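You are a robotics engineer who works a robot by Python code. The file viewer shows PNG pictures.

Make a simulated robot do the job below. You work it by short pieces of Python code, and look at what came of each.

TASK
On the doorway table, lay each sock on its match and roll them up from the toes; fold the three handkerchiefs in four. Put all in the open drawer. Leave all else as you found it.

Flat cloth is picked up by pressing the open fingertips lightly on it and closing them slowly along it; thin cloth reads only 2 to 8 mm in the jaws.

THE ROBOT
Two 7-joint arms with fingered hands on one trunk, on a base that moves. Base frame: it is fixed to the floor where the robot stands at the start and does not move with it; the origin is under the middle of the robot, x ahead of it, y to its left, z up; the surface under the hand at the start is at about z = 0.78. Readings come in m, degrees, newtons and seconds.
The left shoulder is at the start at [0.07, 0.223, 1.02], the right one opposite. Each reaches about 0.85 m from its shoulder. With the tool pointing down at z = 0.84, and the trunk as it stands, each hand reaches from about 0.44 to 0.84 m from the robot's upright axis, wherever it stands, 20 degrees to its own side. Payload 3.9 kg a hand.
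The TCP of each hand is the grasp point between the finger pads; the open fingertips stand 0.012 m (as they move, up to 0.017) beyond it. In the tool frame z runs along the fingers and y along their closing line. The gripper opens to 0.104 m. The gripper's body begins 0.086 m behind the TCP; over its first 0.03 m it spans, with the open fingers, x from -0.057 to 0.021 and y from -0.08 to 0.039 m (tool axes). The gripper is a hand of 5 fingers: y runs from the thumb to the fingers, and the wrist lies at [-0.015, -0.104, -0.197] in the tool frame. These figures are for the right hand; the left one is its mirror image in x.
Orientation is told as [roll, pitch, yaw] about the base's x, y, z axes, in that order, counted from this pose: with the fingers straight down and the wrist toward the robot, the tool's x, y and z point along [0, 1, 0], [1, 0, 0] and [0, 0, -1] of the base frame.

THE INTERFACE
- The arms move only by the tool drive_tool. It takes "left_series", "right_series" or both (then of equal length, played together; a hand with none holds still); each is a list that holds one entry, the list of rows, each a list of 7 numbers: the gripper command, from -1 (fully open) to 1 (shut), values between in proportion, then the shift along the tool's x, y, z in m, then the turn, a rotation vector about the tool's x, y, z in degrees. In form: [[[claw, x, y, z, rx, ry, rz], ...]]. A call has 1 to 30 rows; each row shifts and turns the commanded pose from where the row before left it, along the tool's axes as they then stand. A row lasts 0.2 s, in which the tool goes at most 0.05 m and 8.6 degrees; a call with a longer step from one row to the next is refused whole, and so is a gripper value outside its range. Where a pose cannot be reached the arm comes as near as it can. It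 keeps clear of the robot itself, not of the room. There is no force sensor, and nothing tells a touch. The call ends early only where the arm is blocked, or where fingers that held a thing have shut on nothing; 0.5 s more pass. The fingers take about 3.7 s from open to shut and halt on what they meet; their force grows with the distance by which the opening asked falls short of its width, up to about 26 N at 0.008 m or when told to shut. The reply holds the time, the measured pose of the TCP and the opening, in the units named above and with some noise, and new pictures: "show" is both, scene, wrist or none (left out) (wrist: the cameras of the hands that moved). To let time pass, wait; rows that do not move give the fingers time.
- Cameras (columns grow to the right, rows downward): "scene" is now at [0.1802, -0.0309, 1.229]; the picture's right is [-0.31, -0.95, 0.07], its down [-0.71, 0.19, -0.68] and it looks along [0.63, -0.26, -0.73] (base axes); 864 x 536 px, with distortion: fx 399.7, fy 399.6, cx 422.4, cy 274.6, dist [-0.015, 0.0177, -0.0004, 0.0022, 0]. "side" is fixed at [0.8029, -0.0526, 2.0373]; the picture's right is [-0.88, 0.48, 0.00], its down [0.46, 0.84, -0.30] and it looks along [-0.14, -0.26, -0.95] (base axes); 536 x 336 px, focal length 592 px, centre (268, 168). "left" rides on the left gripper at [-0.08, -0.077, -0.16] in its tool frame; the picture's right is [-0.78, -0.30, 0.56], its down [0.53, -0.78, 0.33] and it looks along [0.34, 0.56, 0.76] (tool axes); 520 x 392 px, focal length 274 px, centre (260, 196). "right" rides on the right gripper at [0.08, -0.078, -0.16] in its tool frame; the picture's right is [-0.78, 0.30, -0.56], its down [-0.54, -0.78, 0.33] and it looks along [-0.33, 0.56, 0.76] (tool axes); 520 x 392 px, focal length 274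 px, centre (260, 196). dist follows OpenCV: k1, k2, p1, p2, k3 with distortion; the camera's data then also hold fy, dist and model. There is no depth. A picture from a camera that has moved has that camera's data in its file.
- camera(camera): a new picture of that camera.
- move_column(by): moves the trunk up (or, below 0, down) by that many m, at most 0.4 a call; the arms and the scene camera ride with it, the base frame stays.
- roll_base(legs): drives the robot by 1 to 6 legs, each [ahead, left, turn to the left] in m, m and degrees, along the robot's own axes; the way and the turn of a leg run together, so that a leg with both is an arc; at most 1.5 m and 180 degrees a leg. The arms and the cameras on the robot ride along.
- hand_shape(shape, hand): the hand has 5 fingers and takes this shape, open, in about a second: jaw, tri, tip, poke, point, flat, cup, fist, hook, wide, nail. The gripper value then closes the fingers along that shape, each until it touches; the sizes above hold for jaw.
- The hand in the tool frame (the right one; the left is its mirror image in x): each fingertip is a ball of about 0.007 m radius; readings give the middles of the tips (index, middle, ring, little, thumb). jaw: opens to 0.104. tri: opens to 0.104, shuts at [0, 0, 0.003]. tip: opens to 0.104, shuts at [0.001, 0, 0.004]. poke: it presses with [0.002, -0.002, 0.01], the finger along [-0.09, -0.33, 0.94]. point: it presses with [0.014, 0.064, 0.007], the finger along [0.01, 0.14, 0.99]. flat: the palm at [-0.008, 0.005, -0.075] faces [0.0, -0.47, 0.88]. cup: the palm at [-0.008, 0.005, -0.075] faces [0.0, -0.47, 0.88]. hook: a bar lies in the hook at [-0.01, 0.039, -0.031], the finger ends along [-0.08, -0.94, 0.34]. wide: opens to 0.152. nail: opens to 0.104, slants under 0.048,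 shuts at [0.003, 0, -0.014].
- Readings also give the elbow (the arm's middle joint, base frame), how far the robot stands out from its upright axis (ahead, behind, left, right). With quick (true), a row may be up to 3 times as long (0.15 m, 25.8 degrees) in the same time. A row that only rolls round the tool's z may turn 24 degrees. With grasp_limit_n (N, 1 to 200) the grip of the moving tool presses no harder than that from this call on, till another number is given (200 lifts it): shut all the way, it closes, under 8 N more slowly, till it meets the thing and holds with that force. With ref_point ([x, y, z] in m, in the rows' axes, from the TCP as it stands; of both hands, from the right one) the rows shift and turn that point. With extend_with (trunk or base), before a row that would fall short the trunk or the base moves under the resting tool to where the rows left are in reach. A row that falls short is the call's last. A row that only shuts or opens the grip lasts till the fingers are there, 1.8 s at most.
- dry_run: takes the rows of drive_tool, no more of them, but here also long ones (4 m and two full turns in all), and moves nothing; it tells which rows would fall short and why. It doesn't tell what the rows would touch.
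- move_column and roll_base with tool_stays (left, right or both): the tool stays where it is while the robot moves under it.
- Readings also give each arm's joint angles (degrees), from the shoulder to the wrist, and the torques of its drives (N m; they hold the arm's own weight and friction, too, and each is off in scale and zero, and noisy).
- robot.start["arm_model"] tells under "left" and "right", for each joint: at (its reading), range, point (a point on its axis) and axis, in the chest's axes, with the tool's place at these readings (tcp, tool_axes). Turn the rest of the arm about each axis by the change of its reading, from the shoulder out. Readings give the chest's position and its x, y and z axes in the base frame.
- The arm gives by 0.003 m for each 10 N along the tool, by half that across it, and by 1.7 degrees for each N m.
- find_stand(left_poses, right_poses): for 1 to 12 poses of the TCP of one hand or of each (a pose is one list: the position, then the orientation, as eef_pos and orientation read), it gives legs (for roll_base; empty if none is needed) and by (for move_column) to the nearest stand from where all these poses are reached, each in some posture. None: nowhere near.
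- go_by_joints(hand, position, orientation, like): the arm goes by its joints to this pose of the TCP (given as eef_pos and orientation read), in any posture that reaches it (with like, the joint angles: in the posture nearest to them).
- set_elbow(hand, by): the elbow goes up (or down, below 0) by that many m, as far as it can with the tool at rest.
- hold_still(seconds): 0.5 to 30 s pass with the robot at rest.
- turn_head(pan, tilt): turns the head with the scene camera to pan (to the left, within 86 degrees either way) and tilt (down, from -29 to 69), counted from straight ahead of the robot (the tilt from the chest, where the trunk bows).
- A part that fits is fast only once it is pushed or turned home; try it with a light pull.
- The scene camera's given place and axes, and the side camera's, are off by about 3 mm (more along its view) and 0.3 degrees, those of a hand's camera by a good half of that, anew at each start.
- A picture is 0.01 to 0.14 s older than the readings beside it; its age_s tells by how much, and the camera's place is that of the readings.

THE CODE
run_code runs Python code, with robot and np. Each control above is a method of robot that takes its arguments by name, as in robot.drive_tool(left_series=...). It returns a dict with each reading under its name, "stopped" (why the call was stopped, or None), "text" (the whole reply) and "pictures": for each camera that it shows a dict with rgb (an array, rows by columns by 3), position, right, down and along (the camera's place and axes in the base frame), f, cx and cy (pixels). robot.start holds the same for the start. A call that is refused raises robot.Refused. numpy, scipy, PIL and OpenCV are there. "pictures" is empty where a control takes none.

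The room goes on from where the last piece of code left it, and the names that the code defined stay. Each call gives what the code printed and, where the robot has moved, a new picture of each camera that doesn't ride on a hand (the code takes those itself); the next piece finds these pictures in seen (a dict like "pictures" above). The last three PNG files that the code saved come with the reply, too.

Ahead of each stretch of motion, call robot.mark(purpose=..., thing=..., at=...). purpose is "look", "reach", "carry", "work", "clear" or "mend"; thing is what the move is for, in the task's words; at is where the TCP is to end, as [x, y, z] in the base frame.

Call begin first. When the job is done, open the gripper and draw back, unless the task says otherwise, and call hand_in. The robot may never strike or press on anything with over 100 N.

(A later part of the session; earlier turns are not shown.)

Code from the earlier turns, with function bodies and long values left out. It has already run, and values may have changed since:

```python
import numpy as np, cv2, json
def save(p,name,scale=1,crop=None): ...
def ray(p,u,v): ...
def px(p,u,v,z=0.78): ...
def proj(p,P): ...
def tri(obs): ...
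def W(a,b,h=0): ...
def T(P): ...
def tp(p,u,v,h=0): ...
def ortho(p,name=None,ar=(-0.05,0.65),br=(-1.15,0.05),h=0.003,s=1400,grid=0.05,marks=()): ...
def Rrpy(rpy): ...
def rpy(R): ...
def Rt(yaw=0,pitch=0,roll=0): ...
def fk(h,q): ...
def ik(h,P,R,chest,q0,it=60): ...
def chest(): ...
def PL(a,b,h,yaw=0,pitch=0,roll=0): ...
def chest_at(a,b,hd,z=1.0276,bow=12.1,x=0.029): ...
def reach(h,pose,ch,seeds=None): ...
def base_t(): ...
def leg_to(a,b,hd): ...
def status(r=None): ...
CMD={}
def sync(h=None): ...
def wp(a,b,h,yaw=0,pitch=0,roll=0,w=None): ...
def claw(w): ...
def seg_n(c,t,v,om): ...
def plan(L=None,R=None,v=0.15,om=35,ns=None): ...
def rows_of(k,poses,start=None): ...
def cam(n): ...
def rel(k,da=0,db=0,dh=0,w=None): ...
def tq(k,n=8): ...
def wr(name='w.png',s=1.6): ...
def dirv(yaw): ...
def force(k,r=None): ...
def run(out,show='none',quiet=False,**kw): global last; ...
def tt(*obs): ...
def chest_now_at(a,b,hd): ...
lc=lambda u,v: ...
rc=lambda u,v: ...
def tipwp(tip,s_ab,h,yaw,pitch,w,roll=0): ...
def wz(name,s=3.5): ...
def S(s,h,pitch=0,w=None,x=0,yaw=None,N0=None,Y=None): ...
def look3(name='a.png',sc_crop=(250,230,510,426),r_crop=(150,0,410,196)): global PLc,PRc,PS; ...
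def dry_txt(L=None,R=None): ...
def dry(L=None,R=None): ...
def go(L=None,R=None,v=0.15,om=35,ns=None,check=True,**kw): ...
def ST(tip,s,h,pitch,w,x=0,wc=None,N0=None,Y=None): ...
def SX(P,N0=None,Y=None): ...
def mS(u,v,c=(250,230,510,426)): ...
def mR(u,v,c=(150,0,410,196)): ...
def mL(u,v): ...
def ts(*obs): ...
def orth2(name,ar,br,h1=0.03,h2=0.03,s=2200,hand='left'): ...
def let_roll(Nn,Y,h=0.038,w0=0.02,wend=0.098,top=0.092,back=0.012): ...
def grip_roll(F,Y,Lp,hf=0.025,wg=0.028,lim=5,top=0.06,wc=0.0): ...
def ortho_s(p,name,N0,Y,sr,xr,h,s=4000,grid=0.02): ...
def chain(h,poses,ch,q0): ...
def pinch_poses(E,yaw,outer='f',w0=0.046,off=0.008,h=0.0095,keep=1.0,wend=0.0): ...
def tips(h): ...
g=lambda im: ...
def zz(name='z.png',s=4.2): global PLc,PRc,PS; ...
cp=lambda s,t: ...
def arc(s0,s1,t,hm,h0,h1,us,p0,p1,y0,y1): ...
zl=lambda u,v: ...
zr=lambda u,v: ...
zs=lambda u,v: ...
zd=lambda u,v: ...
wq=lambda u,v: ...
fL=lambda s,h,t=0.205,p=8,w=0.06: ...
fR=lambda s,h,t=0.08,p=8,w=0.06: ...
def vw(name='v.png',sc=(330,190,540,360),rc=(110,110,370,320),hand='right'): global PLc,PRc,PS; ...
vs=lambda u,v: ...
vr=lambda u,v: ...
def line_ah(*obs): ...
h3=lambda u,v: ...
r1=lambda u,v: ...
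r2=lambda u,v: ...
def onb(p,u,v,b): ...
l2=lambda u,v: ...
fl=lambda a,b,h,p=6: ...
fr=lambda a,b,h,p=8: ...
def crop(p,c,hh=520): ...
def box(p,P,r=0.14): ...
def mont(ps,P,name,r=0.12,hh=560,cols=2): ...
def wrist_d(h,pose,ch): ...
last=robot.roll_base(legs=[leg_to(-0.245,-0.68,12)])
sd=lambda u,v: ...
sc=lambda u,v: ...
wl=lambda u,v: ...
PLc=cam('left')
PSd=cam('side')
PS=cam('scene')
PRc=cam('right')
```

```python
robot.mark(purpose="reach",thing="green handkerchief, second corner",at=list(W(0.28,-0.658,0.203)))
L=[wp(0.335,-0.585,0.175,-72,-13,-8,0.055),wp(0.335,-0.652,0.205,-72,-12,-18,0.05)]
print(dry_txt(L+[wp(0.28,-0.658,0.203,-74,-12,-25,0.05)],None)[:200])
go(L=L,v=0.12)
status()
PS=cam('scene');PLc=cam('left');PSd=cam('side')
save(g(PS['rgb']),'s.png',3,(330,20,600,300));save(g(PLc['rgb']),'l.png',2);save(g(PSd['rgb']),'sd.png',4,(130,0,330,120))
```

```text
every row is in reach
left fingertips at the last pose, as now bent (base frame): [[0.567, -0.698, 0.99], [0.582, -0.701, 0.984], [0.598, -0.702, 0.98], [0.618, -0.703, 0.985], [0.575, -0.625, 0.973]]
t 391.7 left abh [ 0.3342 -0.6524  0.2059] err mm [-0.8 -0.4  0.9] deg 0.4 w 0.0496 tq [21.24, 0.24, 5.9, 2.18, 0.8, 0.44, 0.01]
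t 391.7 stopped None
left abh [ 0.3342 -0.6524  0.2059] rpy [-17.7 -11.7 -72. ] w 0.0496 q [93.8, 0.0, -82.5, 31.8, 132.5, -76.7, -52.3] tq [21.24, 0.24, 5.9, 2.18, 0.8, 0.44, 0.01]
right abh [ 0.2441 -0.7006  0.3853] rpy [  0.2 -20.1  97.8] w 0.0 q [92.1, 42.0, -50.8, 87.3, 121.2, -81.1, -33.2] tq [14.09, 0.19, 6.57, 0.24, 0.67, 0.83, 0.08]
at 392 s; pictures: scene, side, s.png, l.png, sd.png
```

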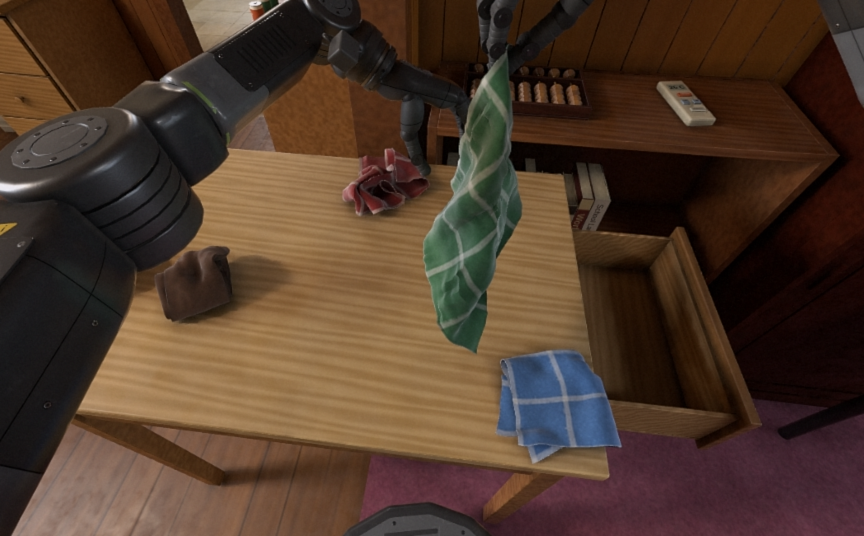

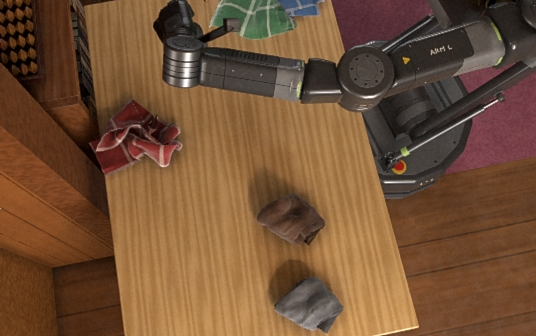

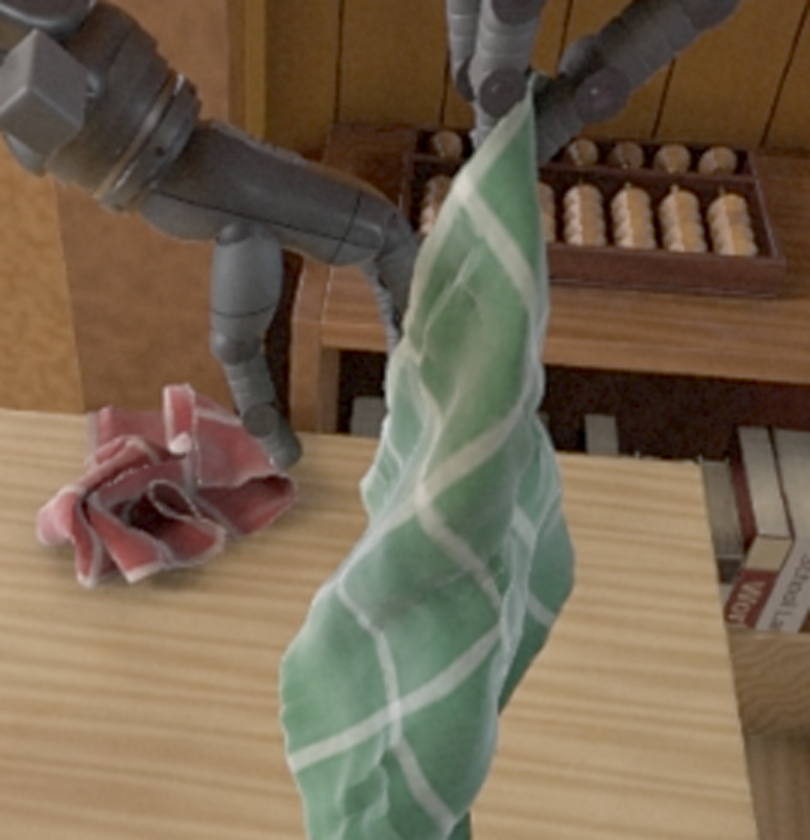

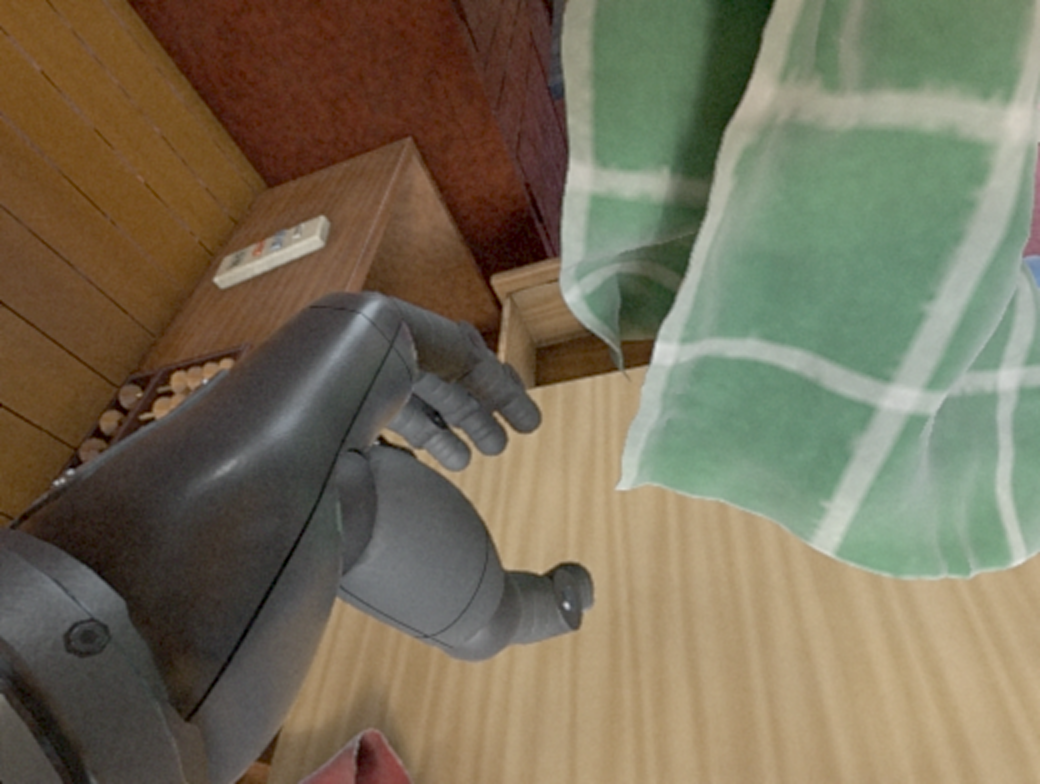

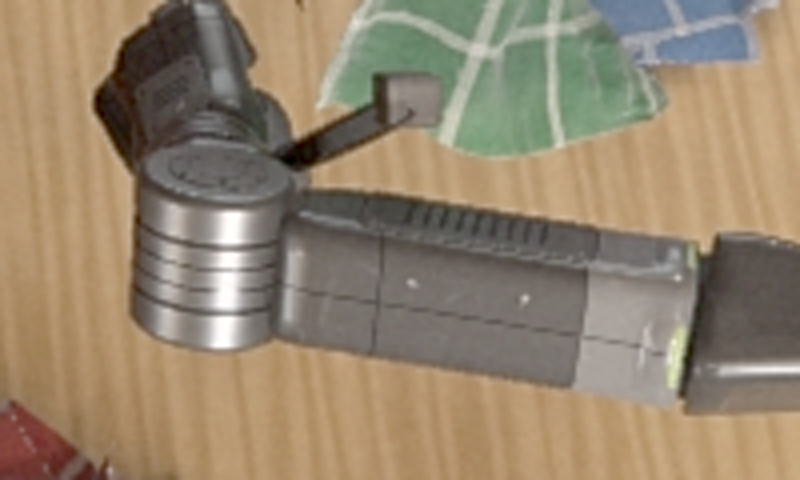

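```python
G3=tt((PLc,618/2,488/2),(PSd,130+317/4,107/4),(PS,330+362/3,20+490/3))
U=tt((PLc,655/2,352/2),(PSd,130+357/4,17/4))
V=tt((PLc,822/2,552/2),(PSd,130+445/4,143/4))
X=tt((PLc,895/2,400/2),(PSd,130+478/4,50/4))
u=(U-G3);v=(V-G3);print(np.linalg.norm(u),np.linalg.norm(v));u/=np.linalg.norm(u);v/=np.linalg.norm(v)
Pp=G3+0.02*u+0.02*v;print(Pp,np.cross(u,v))
print(tips('left'))
```

```text
[ 0.3058 -0.6592  0.1922] [0.7 2.  1.3]
[ 0.2799 -0.6629  0.2552] [2. 2.]
[ 0.2423 -0.6447  0.1565] [0.2 0.2]
[ 0.2209 -0.6592  0.2177] [1.3 1.3]
0.06820380841804963 0.07426147338183756
[ 0.28111987 -0.65639465  0.20106889] [-0.15435624 -0.97186626 -0.12042243]
[[ 0.33775268 -0.68488251  0.21020869]
 [ 0.35357267 -0.68046068  0.20543005]
 [ 0.36982026 -0.67654812  0.20359214]
 [ 0.38733028 -0.67168697  0.2111306 ]
 [ 0.32395913 -0.62193905  0.19636602]]
at 392 s; pictures: none, as the robot has not moved
```

```python
go(L=[wp(0.281,-0.656,0.202,-76,-12,-25,0.045)],v=0.08)
PLc=cam('left');a1=g(PLc['rgb'])
try:
    go(L=[rel('left',w=0.0)],grasp_limit_n=15)
except Exception as e: print('EX',e); CMD['left'][2]=0.0
status()
PS=cam('scene');PLc=cam('left')
save(g(PS['rgb']),'s.png',3,(330,20,600,300));save(np.hstack([a1,g(PLc['rgb'])]),'l.png',1.6)
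```

```text
t 393.1 left abh [ 0.28   -0.6567  0.2027] err mm [-1.  -0.7  0.7] deg 0.2 w 0.0448 tq [20.01, -0.82, 7.07, 1.94, 0.96, 0.26, -0.1]
t 398.1 left abh [ 0.2802 -0.6568  0.2026] err mm [-0.8 -0.8  0.6] deg 0.1 w 0.0052 tq [20.47, -0.45, 6.79, 2.1, 0.91, 0.33, -0.04]
t 398.1 stopped None
left abh [ 0.2802 -0.6568  0.2026] rpy [-24.9 -12.  -76.1] w 0.0052 q [90.8, 6.2, -80.6, 45.9, 133.5, -78.6, -46.3] tq [20.47, -0.45, 6.79, 2.1, 0.91, 0.33, -0.04]
right abh [ 0.2442 -0.7006  0.3853] rpy [  0.2 -20.1  97.8] w 0.0 q [92.1, 42.0, -50.8, 87.2, 121.3, -81.1, -33.2] tq [14.22, -0.13, 6.58, 0.05, 0.69, 0.83, 0.06]
at 398 s; pictures: scene, side, s.png, l.png
```

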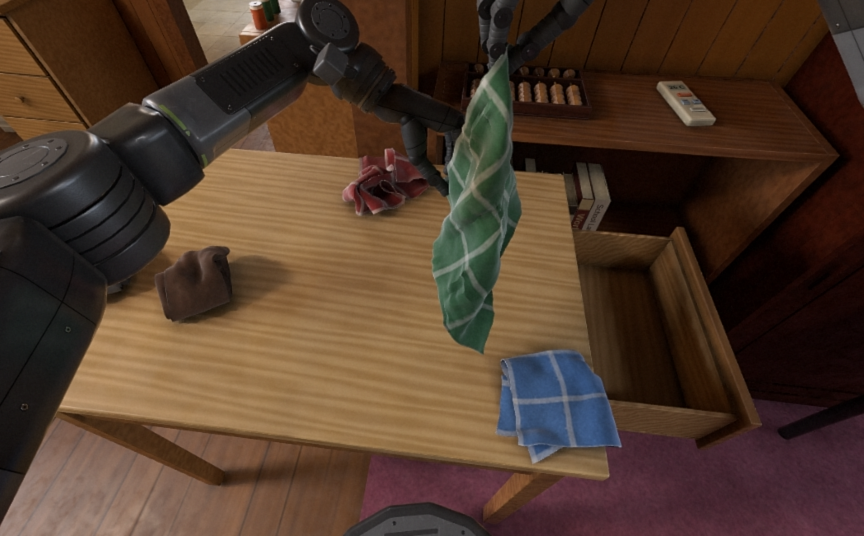

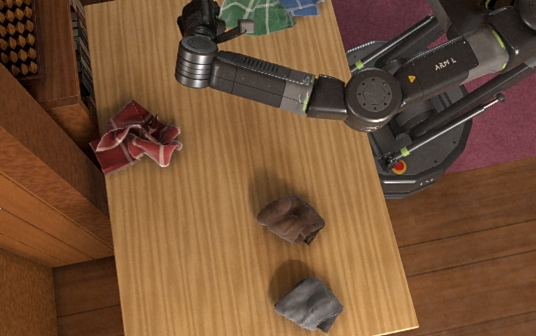

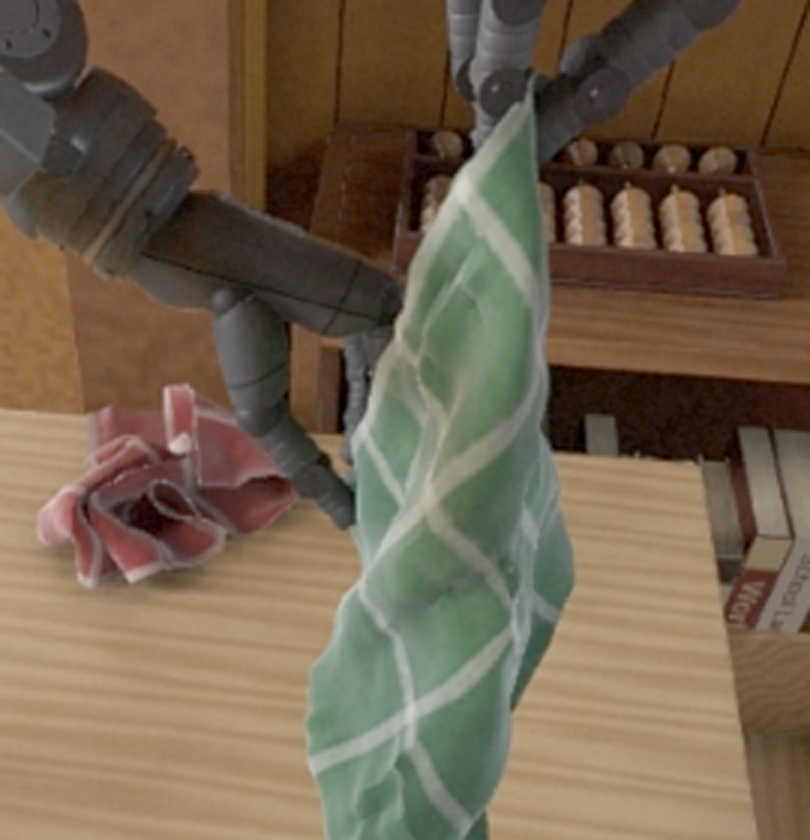

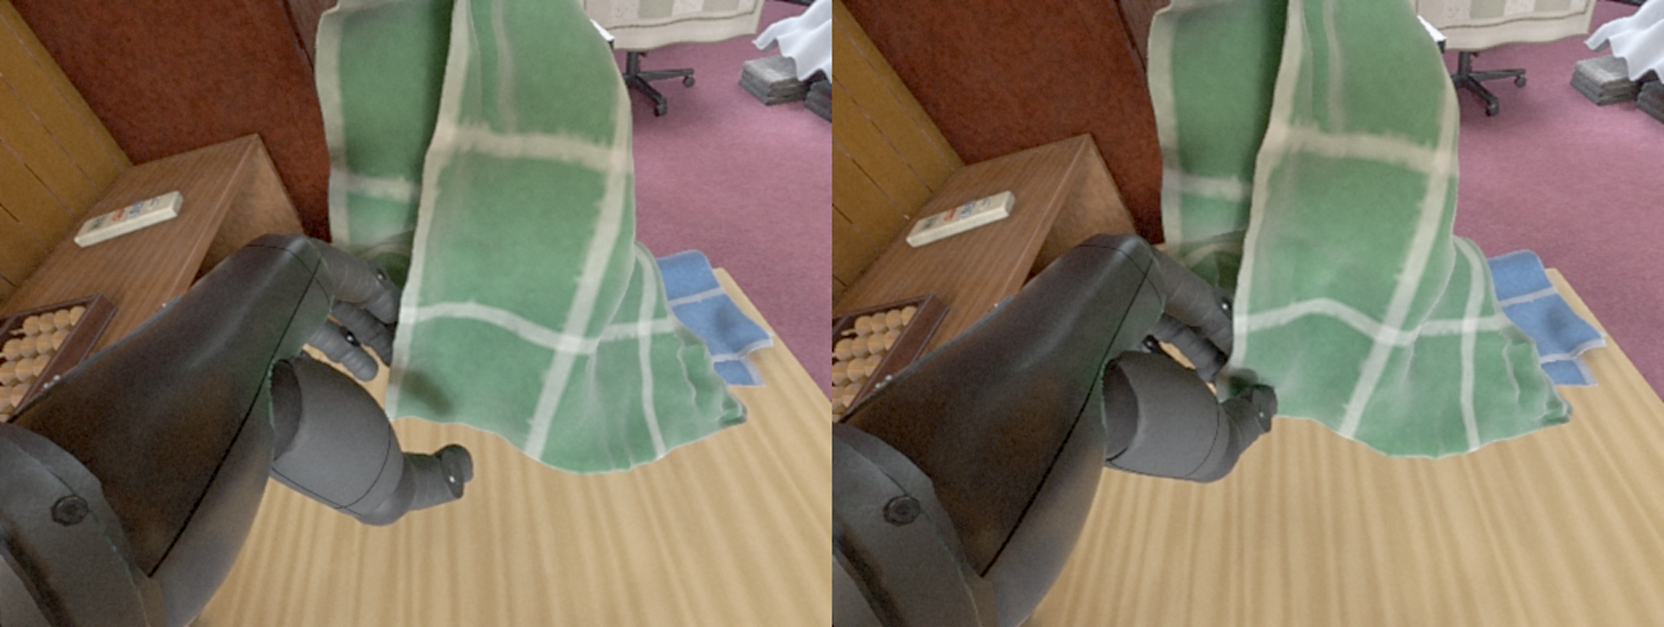

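```python
def pair(a,h,bl=-0.675,br=-0.905,yaw=15,pit=-15,roll=25,w=0.0):
    return wp(a,bl,h,-yaw,pit,-roll,w),wp(a,br,h,yaw,pit,roll,w)
def both(lst,**kw):
    P=[pair(*x,**kw) if not isinstance(x,dict) else pair(**{**kw,**x}) for x in lst]
    return [p[0] for p in P],[p[1] for p in P]
L,R=both([(0.36,0.33)])
print(dry_txt(L,R)[:600])
print(last['chest'] if 'chest' in last else [k for k in last.keys()])
for hd,b0 in ((11.5,-0.683),(0,-0.76),(-8,-0.70)):
    ch=chest_now_at(-0.24,b0,hd)
    print(hd,[ (round(wrist_d('left',(a,-0.675,h,-15,-15),ch),3),round(wrist_d('right',(a,-0.905,h,15,-15),ch),3)) for a,h in ((0.36,0.33),(0.53,0.13),(0.38,0.02))])
```

```text
every row is in reach
left fingertips at the last pose, as now bent (base frame): [[0.649, -0.712, 1.113], [0.658, -0.699, 1.107], [0.665, -0.685, 1.101], [0.676, -0.67, 1.106], [0.644, -0.701, 1.111]]
right fingertips at the last pose, as now bent (base frame): [[0.584, -0.915, 1.111], [0.582, -0.929, 1.104], [0.579, -0.946, 1.098], [0.579, -0.964, 1.105], [0.574, -0.919, 1.109]]
['stopped', 'text', 'time', 'left_eef_pos', 'left_orientation', 'left_width', 'left_shape', 'left_fingertips', 'left_joint angles', 'left_joint torques', 'left_elbow', 'right_eef_pos', 'right_orientation', 'right_width', 'right_shape', 'right_fingertips', 'right_joint angles', 'right_joint torques', 'right_elbow', "left joints allow a turn about the tool's z of", 'trunk travel left (down, up)', 'robot x, y, heading', 'stands out', 'chest position', 'chest axes', 'head pan, tilt', 'pictures']
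11.5 [(np.float64(0.521), np.float64(0.415)), (np.float64(0.667), np.float64(0.561)), (np.float64(0.546), np.float64(0.443))]
0 [(np.float64(0.459), np.float64(0.452)), (np.float64(0.607), np.float64(0.601)), (np.float64(0.486), np.float64(0.479))]
-8 [(np.float64(0.444), np.float64(0.482)), (np.float64(0.587), np.float64(0.633)), (np.float64(0.47), np.float64(0.509))]
at 398 s; pictures: scene, side
```

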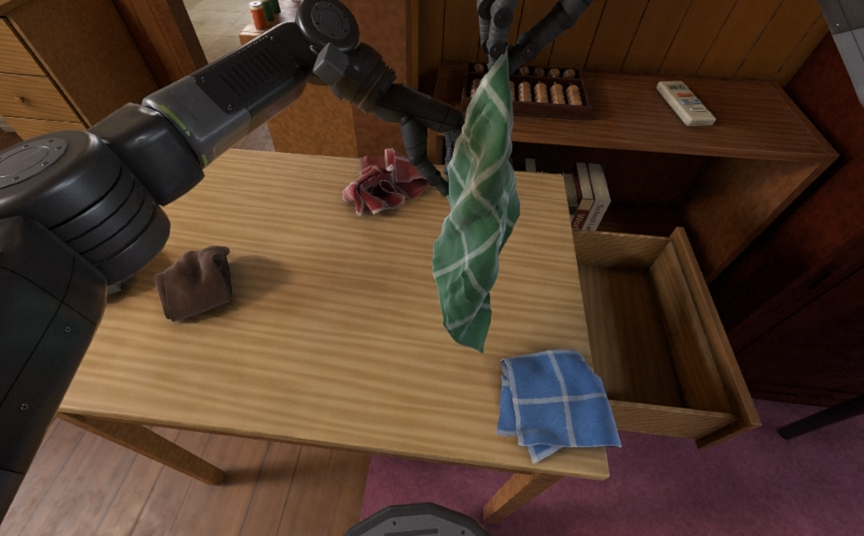

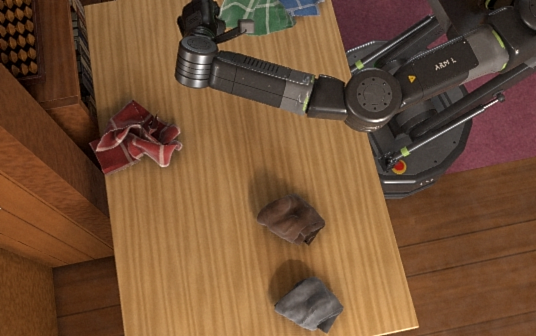

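```python
from scipy.spatial.transform import Rotation as Rot
def wd(hand,p,ch=None):
    pos,R=p[0],p[1]
    wr_=pos+R@np.array([-0.015 if hand=='right' else 0.015,-0.104,-0.197])
    return wr_
def pre(p,a,b,hd):
    # pose to take now so that it is p after the base stands at (a,b,hd)
    a0,b0,h0=base_t()
    Rz=Rot.from_euler('z',h0-hd,degrees=True).as_matrix()
    c1=W(a,b,0);c0=W(a0,b0,0)
    q=list(p);q[0]=c0+Rz@(p[0]-c1);q[1]=Rz@p[1]
    return type(p)(q) if isinstance(p,(list,tuple)) else q
B=(-0.24,-0.70,-4)
pl,pr=pair(0.36,0.325)
pl,pr=pre(pl,*B),pre(pr,*B)
print(T(pl[0]),T(pr[0]))
L,R=both([dict(a=0.36,h=0.325),dict(a=0.36,h=0.26),dict(a=0.52,h=0.135,pit=-30),dict(a=0.375,h=0.02,pit=-35)])
L=[pre(p,*B) for p in L];R=[pre(p,*B) for p in R]
print(dry_txt(L,R)[:400])
```

```text
[ 0.33178819 -0.49824457  0.325     ] [ 0.39325301 -0.71987958  0.325     ]
every row is in reach
left fingertips at the last pose, as now bent (base frame): [[0.692, -0.534, 0.806], [0.7, -0.519, 0.8], [0.704, -0.505, 0.794], [0.71, -0.487, 0.8], [0.686, -0.525, 0.8]]
right fingertips at the last pose, as now bent (base frame): [[0.685, -0.747, 0.804], [0.689, -0.761, 0.796], [0.692, -0.777, 0.79], [0.695, -0.796, 0.796], [0.678, -0.753, 0.798]]
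at 398 s; pictures: scene, side
```

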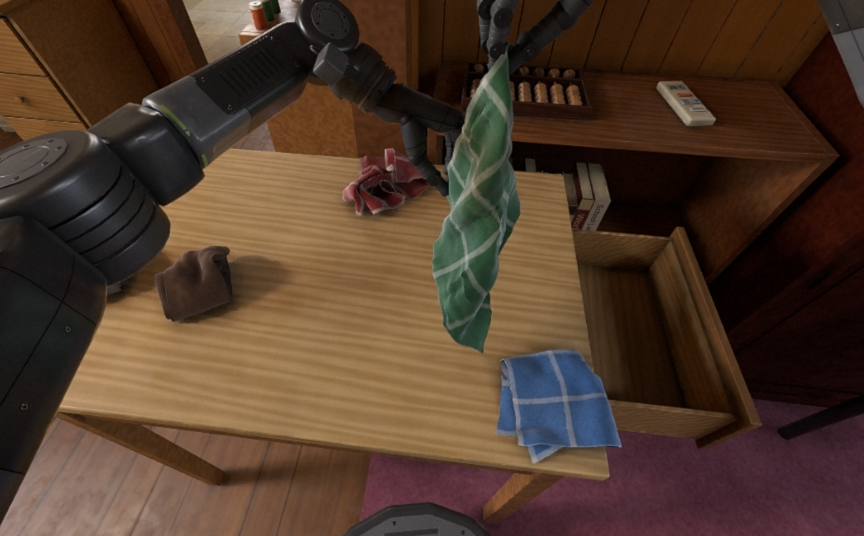

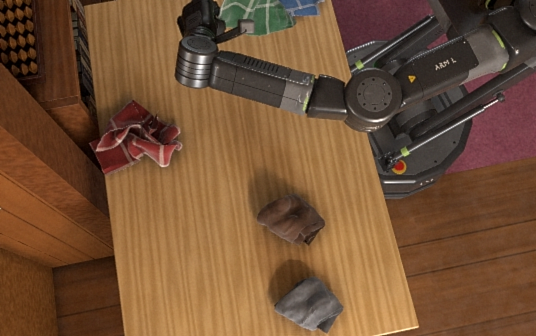

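```python
robot.mark(purpose="work",thing="green handkerchief, spread by two corners",at=list(W(0.33,-0.79,0.335)))
pl,pr=pair(0.33,0.335)
pl,pr=pre(pl,*B),pre(pr,*B)
go(L=[pl],R=[pr],v=0.12,om=30)
status()
PS=cam('scene');PLc=cam('left');PRc=cam('right')
save(g(PS['rgb']),'s.png',2,(200,0,700,420));save(np.hstack([g(PLc['rgb']),g(PRc['rgb'])]),'l.png',1.6)
```

```text
t 401.6 left abh [ 0.3013 -0.5074  0.3365] err mm [-1.6 -1.1  1.5] deg 0.2 w 0.0052 tq [15.0, -0.84, 7.22, -3.37, -0.61, 0.1, -0.17]
t 401.6 right abh [ 0.3629 -0.7262  0.3356] err mm [-1.5  1.7  0.6] deg 0.1 w 0.0 tq [14.46, 3.28, 7.97, -1.2, -0.77, 0.69, -0.03]
t 401.6 stopped None
left abh [ 0.3013 -0.5074  0.3365] rpy [-24.9 -15.2   0.4] w 0.0052 q [130.8, 39.7, -116.5, 101.3, 85.4, -31.7, 66.6] tq [15.0, -0.84, 7.22, -3.37, -0.61, 0.1, -0.17]
right abh [ 0.3629 -0.7262  0.3356] rpy [ 25.1 -15.   30.5] w 0.0 q [91.7, 50.6, -63.2, 91.3, 91.4, -57.7, 26.3] tq [14.46, 3.28, 7.97, -1.2, -0.77, 0.69, -0.03]
at 402 s; pictures: scene, side, s.png, l.png
```

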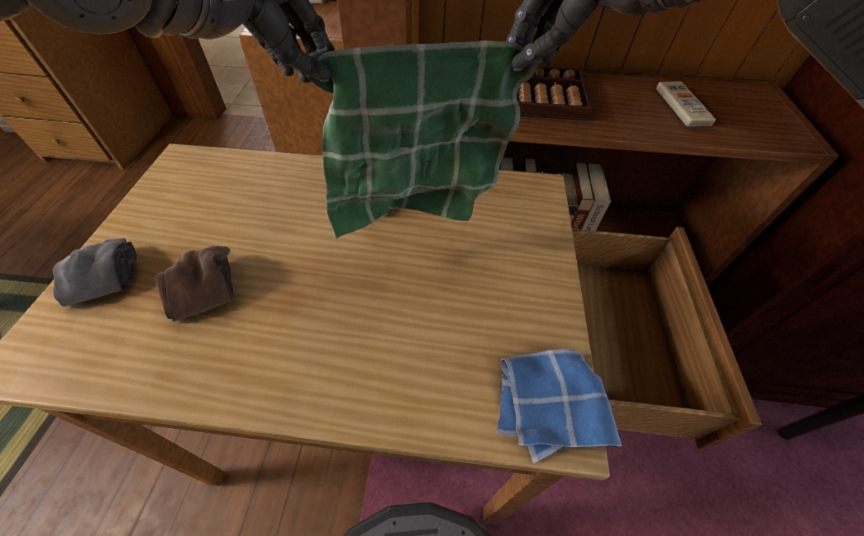

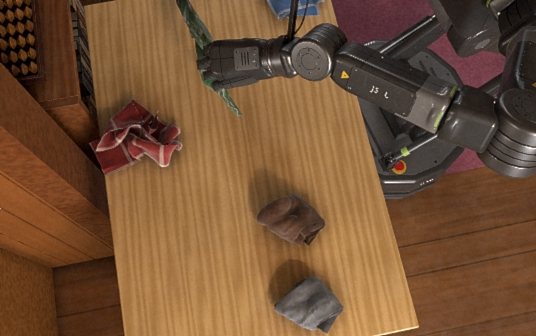

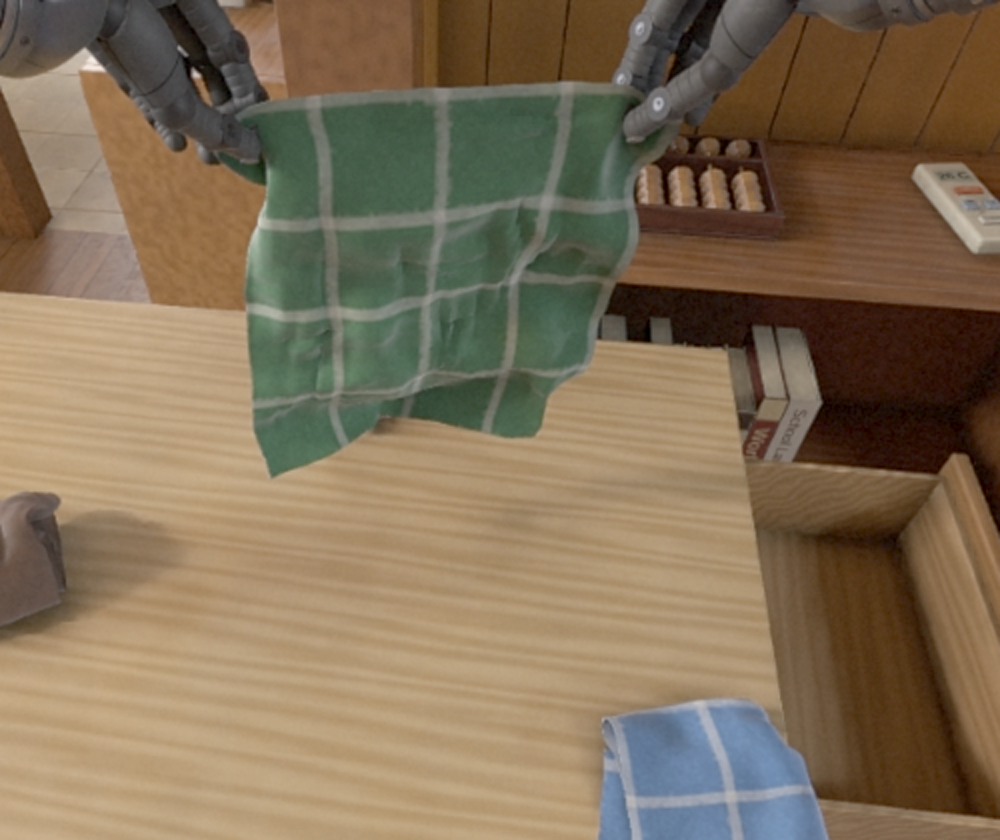

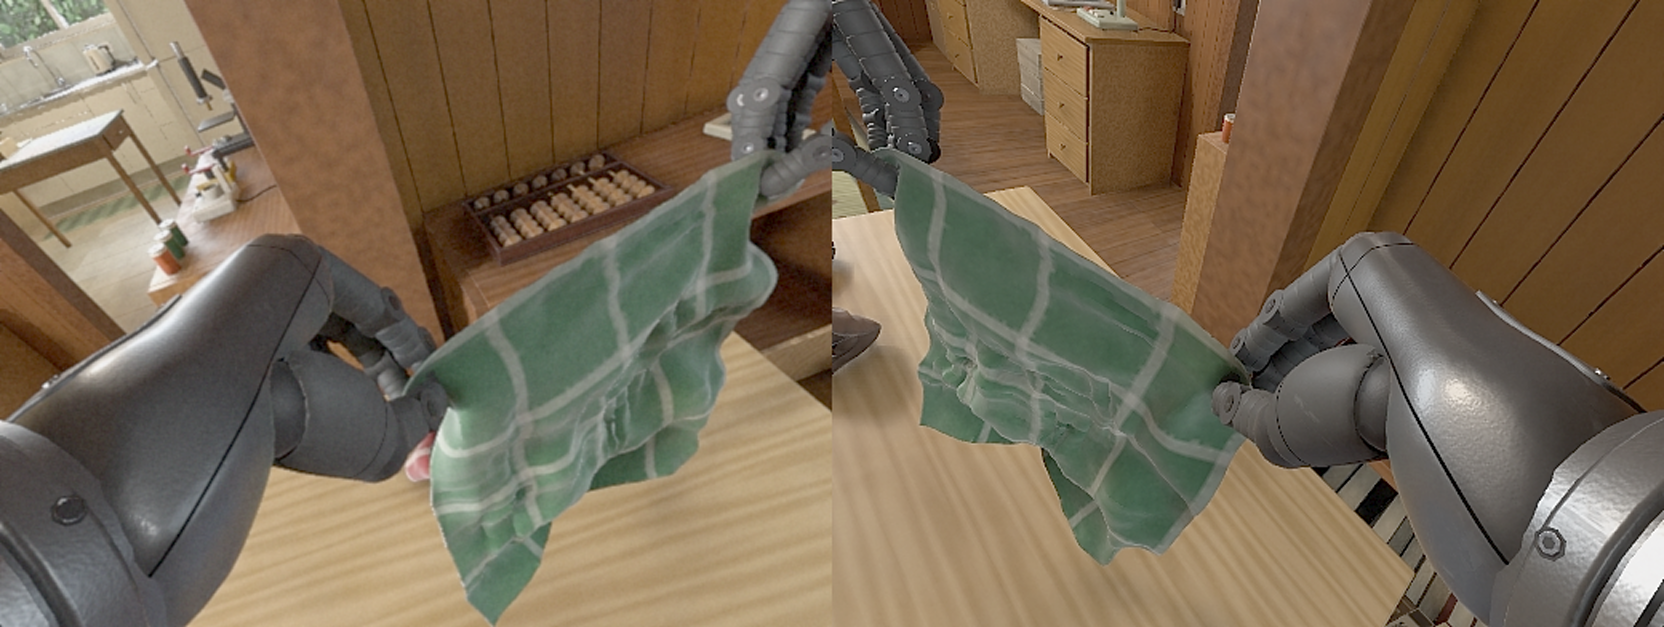

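```python
robot.mark(purpose="carry",thing="green handkerchief, over its folding place",at=list(W(0.33,-0.79,0.335)))
last=robot.roll_base(legs=[leg_to(*B)]); sync()
print(base_t());status()
PS=cam('scene');PLc=cam('left');PRc=cam('right')
save(g(PS['rgb']),'s.png',3,(280,0,620,300));save(g(PLc['rgb']),'l.png',2);save(g(PRc['rgb']),'r.png',2)
```

```text
[-0.24216067 -0.69917927 -4.1       ]
t 403.1 stopped None
left abh [ 0.3284 -0.674   0.3362] rpy [-24.9 -15.2 -14.9] w 0.0052 q [130.9, 39.7, -116.6, 101.3, 85.5, -31.9, 66.5] tq [15.61, -1.63, 7.58, -2.75, -0.72, 0.44, -0.06]
right abh [ 0.3295 -0.9021  0.3358] rpy [ 25.1 -15.1  15.1] w 0.0 q [91.7, 50.7, -63.2, 91.5, 91.2, -57.5, 26.6] tq [14.14, 2.46, 7.9, -1.09, -0.57, 0.71, -0.05]
at 403 s; pictures: scene, side, s.png, l.png, r.png
```

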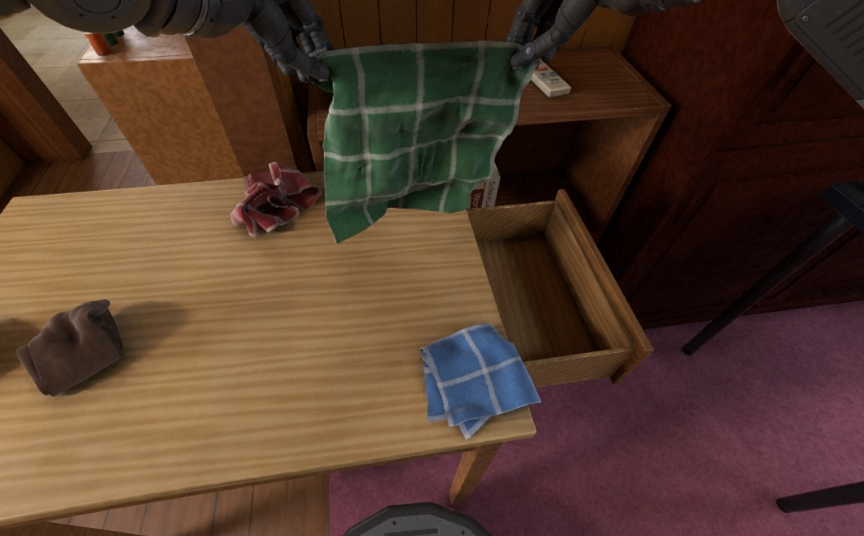

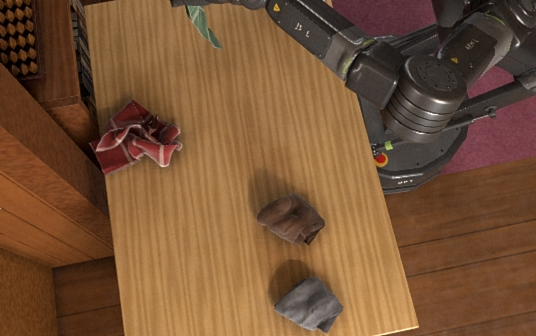

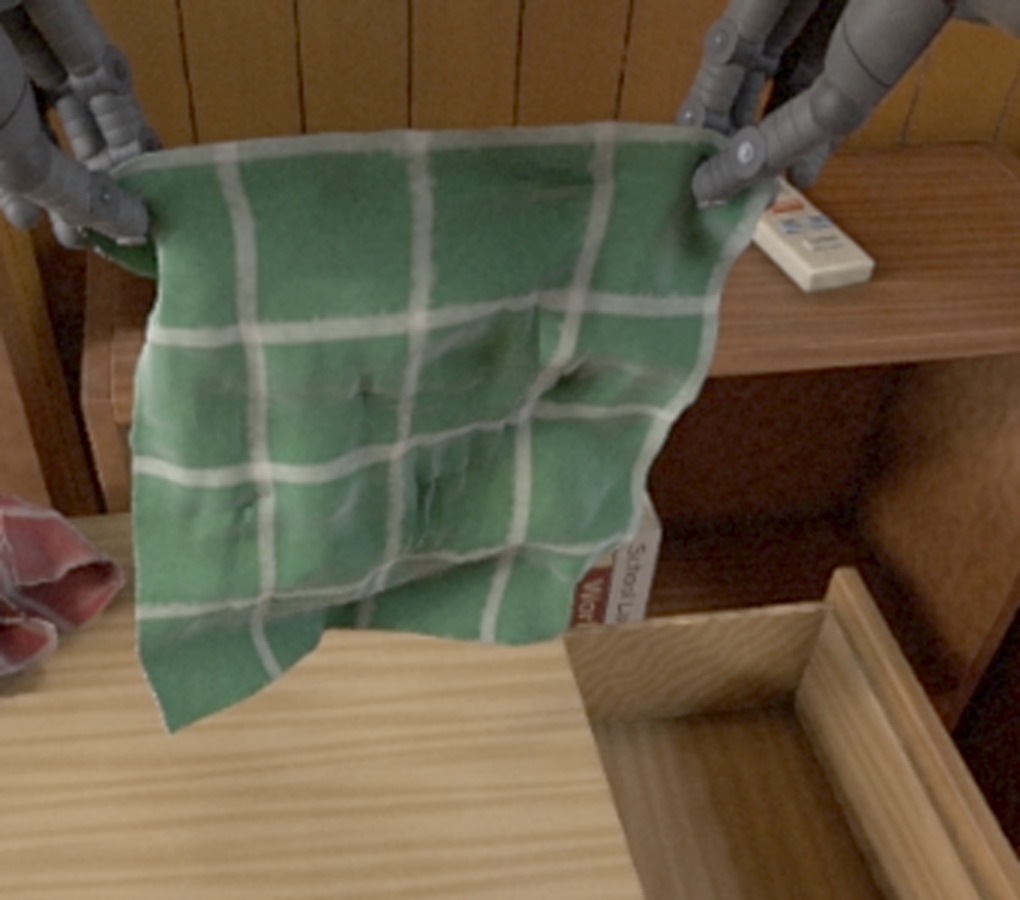

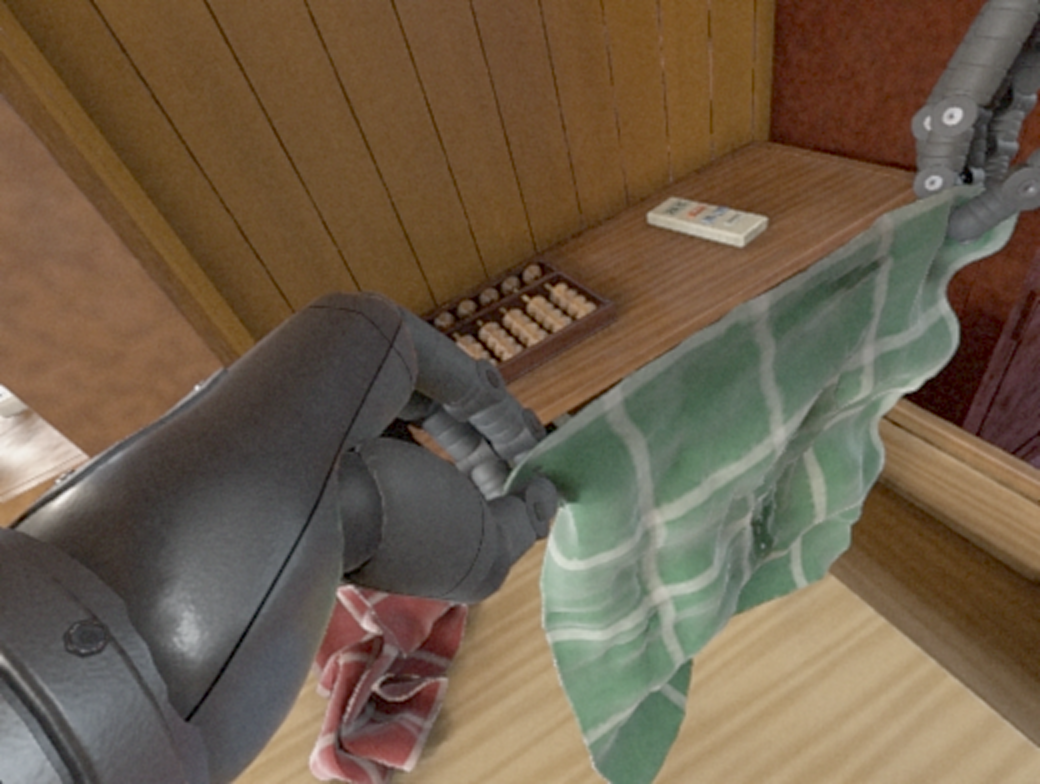

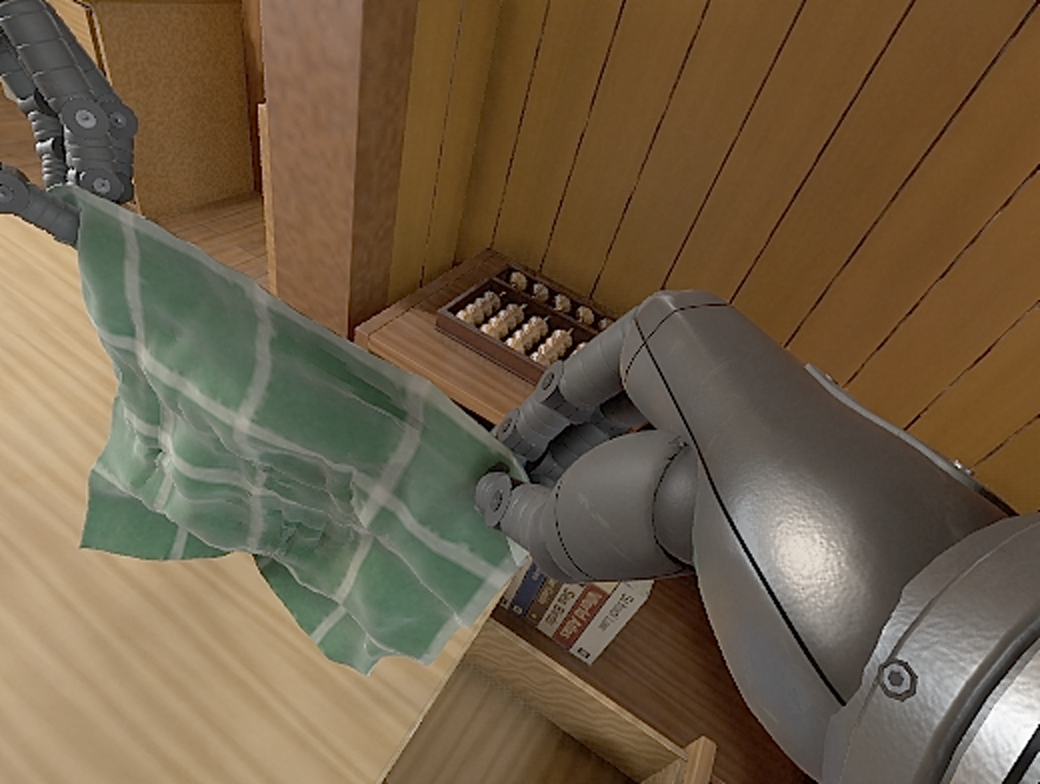

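```python
s3=lambda u,v:(PS,280+u/3,v/3)
r2=lambda u,v:(PRc,u/2,v/2)
l2=lambda u,v:(PLc,u/2,v/2)
print('BL');tt(s3(170,733),r2(80,547))
print('b1');tt(s3(277,678),r2(175,558),l2(685,705))
print('b3');tt(s3(487,640),r2(313,640),l2(800,588))
print('BR');tt(s3(568,630),r2(368,672),l2(825,575))
print('top1');tt(s3(226,143),r2(128,212),l2(612,392))
print('top2');tt(s3(418,131),r2(265,293),l2(760,298))
print('top3');tt(s3(605,123),r2(420,380),l2(885,215))
print('x11');tt(s3(250,333),r2(135,352),l2(655,522))
print('x12');tt(s3(420,320),r2(245,420),l2(778,440))
print('x13');tt(s3(578,300),r2(380,490),l2(868,352))
print('L1');tt(s3(150,337),l2(547,560))
print('L2');tt(s3(135,465),l2(548,635))
print('L3');tt(s3(138,612),l2(587,742))
print('R1');tt(s3(718,305),r2(470,622),l2(957,320))
print('R3');tt(s3(630,540),l2(860,515))
```

```text
BL
[ 0.2852 -0.6517  0.1014] [1.1 1.1]
b1
[ 0.3093 -0.709   0.1095] [1.3 2.2 2.3]
b3
[ 0.3212 -0.8199  0.1094] [0.7 1.9 1.6]
BR
[ 0.3278 -0.8581  0.0963] [11.1  3.7 12.9]
top1
[ 0.3309 -0.7147  0.3593] [2.5 1.5 1.4]
top2
[ 0.3334 -0.7855  0.3581] [2.5 1.6 1.2]
top3
[ 0.3358 -0.8567  0.3576] [0.7 0.5 0.4]
x11
[ 0.3185 -0.7155  0.2932] [1.8 1.2 1.3]
x12
[ 0.319  -0.7831  0.2934] [1.1 1.9 2.8]
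x13
[ 0.3282 -0.8511  0.293 ] [0.7 1.3 0.9]
L1
[ 0.3339 -0.6727  0.2874] [1. 1.]
L2
[ 0.3363 -0.6573  0.2261] [1. 1.]
L3
[ 0.3068 -0.6476  0.1656] [1. 1.]
R1
[ 0.3168 -0.9091  0.2852] [6.2 7.5 5.4]
R3
[ 0.3234 -0.8807  0.1552] [14.6 14.6]
at 403 s; pictures: none, as the robot has not moved
```

```python
robot.mark(purpose="work",thing="green handkerchief, lay down and first fold",at=list(W(0.375,-0.79,0.02)))
L,R=both([dict(a=0.315,h=0.242),dict(a=0.39,h=0.205,pit=-20),dict(a=0.465,h=0.15,pit=-25)],bl=-0.675,br=-0.904)
go(L=L,R=R,v=0.11,om=30)
def look3(sc=(280,60,620,320),s=3):
    global PS,PLc,PRc
    PS=cam('scene');PLc=cam('left');PRc=cam('right')
    save(g(PS['rgb']),'s.png',s,sc);save(g(PLc['rgb']),'l.png',2);save(g(PRc['rgb']),'r.png',2)
look3()
```

```text
t 406.6 left abh [ 0.4643 -0.6778  0.1507] err mm [-0.7 -2.8  0.7] deg 0.5 w 0.0052 tq [19.44, 1.88, 7.75, -1.26, -0.35, 0.13, -0.13]
t 406.6 right abh [ 0.4654 -0.9049  0.149 ] err mm [ 0.4 -0.9 -1. ] deg 0.3 w 0.0 tq [17.06, 3.8, 7.24, 1.36, 0.23, 1.05, 0.01]
at 407 s; pictures: scene, side, s.png, l.png, r.png
```

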